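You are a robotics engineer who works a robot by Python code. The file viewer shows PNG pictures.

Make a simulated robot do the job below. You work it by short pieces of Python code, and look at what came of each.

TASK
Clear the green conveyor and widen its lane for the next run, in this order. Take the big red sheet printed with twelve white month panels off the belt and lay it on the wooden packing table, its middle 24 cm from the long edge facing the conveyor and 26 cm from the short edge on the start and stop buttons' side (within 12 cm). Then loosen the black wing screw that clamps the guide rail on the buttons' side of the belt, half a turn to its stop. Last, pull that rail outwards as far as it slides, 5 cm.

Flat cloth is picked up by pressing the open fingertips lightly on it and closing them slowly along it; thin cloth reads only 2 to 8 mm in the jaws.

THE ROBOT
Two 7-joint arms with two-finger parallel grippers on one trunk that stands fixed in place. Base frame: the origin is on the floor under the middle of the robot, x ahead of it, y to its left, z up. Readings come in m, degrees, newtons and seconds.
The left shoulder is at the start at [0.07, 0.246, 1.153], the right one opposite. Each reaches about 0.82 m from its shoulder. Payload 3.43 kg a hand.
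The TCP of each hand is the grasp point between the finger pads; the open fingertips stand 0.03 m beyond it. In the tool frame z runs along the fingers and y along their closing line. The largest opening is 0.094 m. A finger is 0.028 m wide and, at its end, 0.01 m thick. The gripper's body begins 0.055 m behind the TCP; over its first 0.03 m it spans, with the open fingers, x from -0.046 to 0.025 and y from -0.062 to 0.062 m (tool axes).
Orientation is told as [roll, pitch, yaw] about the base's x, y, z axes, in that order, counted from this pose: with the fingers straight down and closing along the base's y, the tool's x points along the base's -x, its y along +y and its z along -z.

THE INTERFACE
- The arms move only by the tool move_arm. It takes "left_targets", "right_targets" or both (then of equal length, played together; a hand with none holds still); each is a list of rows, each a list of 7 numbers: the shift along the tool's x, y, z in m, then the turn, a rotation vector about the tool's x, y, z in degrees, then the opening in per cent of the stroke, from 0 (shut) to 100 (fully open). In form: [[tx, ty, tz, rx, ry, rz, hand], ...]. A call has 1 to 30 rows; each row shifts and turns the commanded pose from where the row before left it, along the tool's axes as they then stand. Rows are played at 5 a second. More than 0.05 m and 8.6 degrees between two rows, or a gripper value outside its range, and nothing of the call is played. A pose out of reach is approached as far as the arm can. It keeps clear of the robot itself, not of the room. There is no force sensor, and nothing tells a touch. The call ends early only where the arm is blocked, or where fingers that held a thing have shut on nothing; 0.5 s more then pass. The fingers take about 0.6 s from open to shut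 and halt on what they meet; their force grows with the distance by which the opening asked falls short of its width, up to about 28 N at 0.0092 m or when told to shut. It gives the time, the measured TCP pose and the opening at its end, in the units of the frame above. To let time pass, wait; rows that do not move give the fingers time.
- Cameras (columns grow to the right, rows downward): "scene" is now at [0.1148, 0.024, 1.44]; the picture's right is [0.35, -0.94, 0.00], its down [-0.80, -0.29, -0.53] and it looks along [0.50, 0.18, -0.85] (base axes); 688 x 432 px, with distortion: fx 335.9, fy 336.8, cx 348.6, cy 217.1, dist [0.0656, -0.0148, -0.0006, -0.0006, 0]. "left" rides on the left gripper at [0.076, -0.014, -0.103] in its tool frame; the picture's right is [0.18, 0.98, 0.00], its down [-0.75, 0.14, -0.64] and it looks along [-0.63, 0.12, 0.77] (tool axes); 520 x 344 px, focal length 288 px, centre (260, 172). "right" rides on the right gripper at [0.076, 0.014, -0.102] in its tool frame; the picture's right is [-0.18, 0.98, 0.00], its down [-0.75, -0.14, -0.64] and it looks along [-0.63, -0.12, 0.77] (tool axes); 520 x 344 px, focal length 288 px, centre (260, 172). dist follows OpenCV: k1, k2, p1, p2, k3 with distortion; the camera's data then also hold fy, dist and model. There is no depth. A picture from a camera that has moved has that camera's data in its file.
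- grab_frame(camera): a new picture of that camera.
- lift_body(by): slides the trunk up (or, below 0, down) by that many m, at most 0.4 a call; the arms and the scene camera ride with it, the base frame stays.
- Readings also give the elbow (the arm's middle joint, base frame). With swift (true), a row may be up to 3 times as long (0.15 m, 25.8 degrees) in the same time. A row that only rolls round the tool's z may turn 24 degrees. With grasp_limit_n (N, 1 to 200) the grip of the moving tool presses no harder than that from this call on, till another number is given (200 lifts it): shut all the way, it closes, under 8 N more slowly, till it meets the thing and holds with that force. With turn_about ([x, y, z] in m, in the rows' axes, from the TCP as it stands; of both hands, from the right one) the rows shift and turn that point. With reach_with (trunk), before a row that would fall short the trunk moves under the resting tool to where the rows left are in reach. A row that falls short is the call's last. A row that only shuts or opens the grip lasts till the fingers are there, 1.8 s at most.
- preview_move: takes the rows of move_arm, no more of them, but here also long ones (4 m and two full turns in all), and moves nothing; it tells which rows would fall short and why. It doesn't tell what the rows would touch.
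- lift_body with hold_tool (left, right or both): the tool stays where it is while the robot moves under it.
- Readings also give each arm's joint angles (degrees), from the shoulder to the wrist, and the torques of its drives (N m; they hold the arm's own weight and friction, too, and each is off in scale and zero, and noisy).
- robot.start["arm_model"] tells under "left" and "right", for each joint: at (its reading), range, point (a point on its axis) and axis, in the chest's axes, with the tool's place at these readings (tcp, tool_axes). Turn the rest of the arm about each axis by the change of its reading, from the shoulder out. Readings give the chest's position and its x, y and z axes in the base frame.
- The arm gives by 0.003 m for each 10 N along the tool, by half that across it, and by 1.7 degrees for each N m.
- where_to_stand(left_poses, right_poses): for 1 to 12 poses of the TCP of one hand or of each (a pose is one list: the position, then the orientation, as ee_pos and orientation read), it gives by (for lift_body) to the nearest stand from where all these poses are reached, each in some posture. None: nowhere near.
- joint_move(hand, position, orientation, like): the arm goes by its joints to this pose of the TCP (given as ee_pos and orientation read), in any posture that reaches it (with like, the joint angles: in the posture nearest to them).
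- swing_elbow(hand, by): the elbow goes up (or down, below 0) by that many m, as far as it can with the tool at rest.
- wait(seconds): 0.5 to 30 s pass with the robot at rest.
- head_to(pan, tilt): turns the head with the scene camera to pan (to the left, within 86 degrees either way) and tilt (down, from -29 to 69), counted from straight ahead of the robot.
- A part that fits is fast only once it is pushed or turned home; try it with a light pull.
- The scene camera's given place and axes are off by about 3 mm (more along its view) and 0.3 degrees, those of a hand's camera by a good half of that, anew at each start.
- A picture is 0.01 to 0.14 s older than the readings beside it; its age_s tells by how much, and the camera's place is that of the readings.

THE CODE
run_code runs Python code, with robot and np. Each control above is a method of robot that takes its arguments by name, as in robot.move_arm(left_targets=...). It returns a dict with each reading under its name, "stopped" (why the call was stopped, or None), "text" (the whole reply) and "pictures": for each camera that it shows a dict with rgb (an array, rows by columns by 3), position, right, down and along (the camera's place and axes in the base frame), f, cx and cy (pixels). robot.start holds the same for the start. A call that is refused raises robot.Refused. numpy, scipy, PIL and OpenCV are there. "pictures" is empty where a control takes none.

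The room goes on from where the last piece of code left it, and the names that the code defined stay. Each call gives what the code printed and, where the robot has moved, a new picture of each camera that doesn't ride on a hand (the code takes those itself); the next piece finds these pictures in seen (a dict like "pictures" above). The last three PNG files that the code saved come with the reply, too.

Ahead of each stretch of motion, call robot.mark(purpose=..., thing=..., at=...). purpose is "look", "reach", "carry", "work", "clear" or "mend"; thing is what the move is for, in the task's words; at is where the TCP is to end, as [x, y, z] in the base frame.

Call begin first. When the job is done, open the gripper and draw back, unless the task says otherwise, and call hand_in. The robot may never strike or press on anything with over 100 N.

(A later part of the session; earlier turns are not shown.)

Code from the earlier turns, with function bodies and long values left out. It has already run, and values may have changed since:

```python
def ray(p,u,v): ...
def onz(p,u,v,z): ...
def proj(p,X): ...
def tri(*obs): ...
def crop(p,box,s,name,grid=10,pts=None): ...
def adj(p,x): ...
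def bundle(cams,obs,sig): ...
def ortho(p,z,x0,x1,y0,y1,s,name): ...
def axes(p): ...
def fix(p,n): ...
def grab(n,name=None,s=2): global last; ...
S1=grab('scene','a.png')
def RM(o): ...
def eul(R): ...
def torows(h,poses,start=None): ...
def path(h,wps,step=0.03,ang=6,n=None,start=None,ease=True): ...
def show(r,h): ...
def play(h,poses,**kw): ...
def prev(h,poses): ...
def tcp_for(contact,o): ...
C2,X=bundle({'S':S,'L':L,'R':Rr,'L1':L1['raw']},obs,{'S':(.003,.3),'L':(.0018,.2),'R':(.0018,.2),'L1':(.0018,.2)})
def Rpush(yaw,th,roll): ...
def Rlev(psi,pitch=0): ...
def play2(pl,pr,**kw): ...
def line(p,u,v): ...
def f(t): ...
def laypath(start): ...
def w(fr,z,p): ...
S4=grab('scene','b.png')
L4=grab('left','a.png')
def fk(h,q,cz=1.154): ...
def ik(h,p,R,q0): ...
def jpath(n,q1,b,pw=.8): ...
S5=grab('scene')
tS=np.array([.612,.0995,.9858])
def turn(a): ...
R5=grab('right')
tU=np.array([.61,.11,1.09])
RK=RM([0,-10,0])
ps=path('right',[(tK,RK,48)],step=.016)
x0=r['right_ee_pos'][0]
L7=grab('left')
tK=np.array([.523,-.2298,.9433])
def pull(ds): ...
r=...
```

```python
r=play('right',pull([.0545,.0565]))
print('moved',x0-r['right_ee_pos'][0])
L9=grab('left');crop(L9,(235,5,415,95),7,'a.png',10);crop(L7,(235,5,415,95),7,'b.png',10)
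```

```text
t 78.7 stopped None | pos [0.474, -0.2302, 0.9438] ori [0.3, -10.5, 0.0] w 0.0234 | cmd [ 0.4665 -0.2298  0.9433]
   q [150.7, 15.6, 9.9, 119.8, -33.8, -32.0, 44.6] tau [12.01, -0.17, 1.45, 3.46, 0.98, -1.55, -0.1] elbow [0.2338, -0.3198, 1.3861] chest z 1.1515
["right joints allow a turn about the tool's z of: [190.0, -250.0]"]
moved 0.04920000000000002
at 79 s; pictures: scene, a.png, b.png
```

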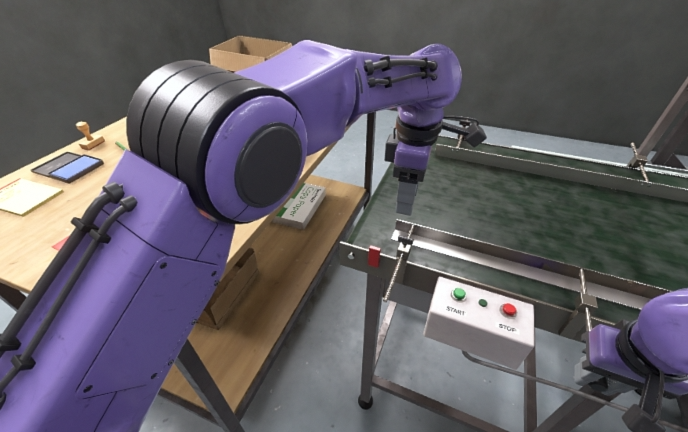

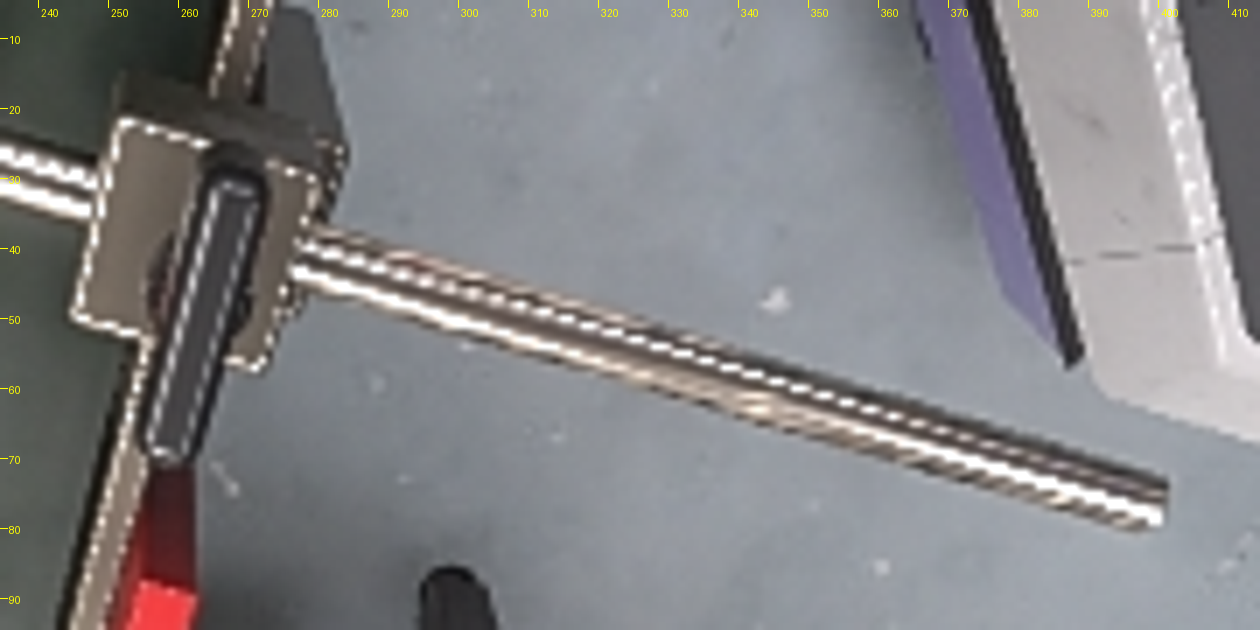

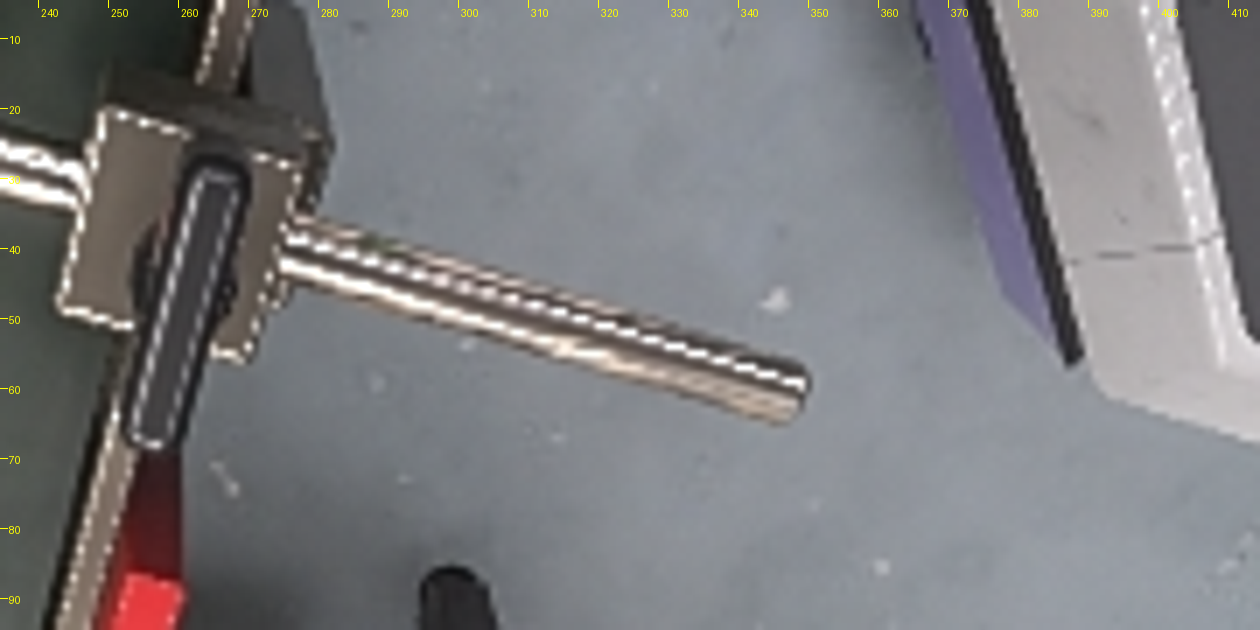

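```python
b=onz(L7,276.5,27.5,.941)[0]-onz(L7,349.5,61.5,.931)[0];a=onz(L9,279.3,29,.941)[0]-onz(L9,401,77,.931)[0];print('travel',a-b)
tE=tK+[-.065,0,.12]
robot.mark(purpose='clear',thing='guide rail',at=tE.tolist())
ps=[(tK-[.0515,0,0],RK,0),(tK-[.0515,0,0],RK,55)]
ps+=path('right',[(tK+[-.054,0,.05],RK,80),(tE,RK,100)],start=ps[-1],step=.025)
r=play('right',ps)
L9=grab('left');crop(L9,(235,5,415,95),7,'a.png',10);S8=grab('scene','b.png')
print('sheet A',onz(S5,54,246,.882),'gripped corner',onz(L4,232,82.5,.882),'C',onz(S4,258.5,194,.882))
print('table corner',onz(S8,158,344,.879),onz(S1,0,275.5,.879))
```

```text
travel 0.0496361041843118
t 80.9 stopped None | pos [0.4568, -0.2292, 1.0635] ori [0.0, -10.1, 0.0] w 0.0938 | cmd [ 0.458  -0.2298  1.0633]
   q [168.1, 21.5, 13.3, 119.6, -19.8, -55.4, 44.6] tau [13.96, -1.53, 2.46, -8.75, 0.32, 0.06, -0.05] elbow [0.1529, -0.3483, 1.4144] chest z 1.1542
["right joints allow a turn about the tool's z of: [140.0, -260.0]"]
sheet A [0.3783 0.8393 0.882 ] gripped corner [0.3574 0.5507 0.882 ] C [0.711  0.5274 0.882 ]
table corner [0.2822 0.455  0.879 ] [0.2837 0.8603 0.879 ]
at 81 s; pictures: scene, a.png, b.png
```

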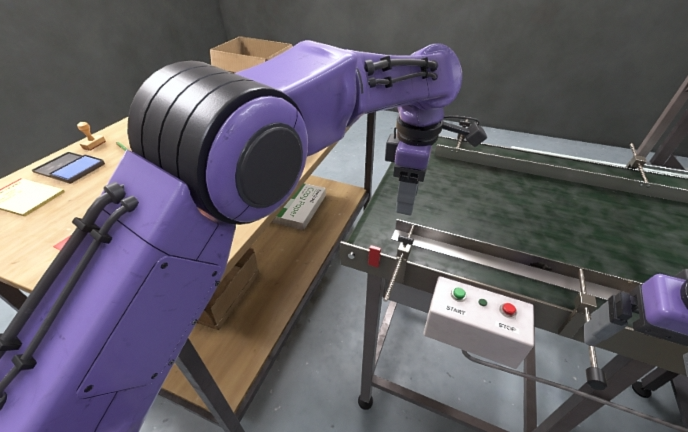

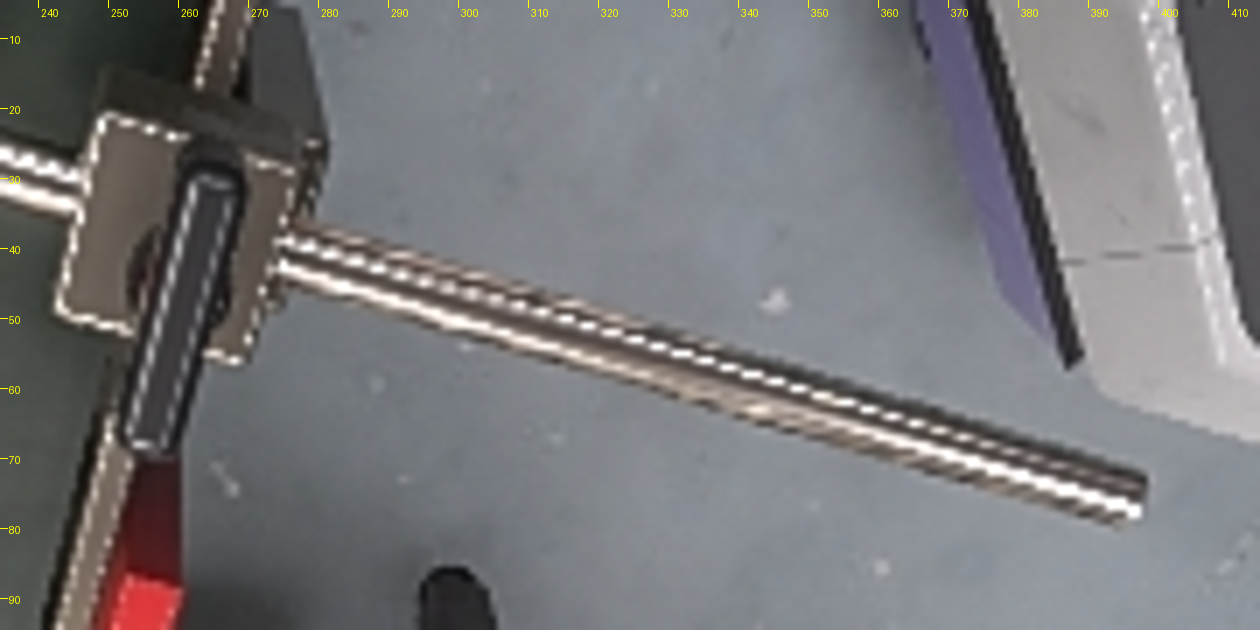

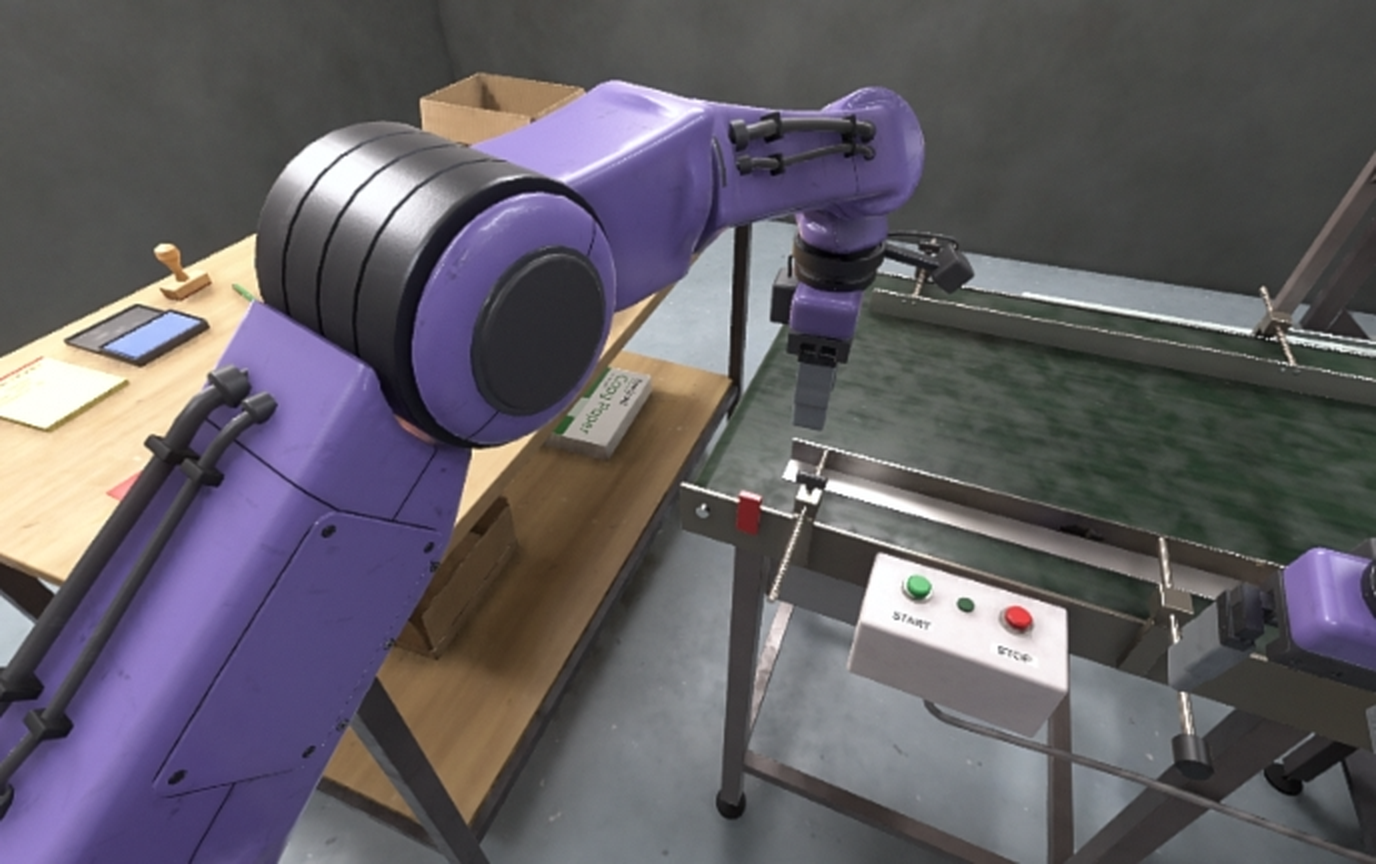

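Request:
hand_in()

```text
Handed in.
```

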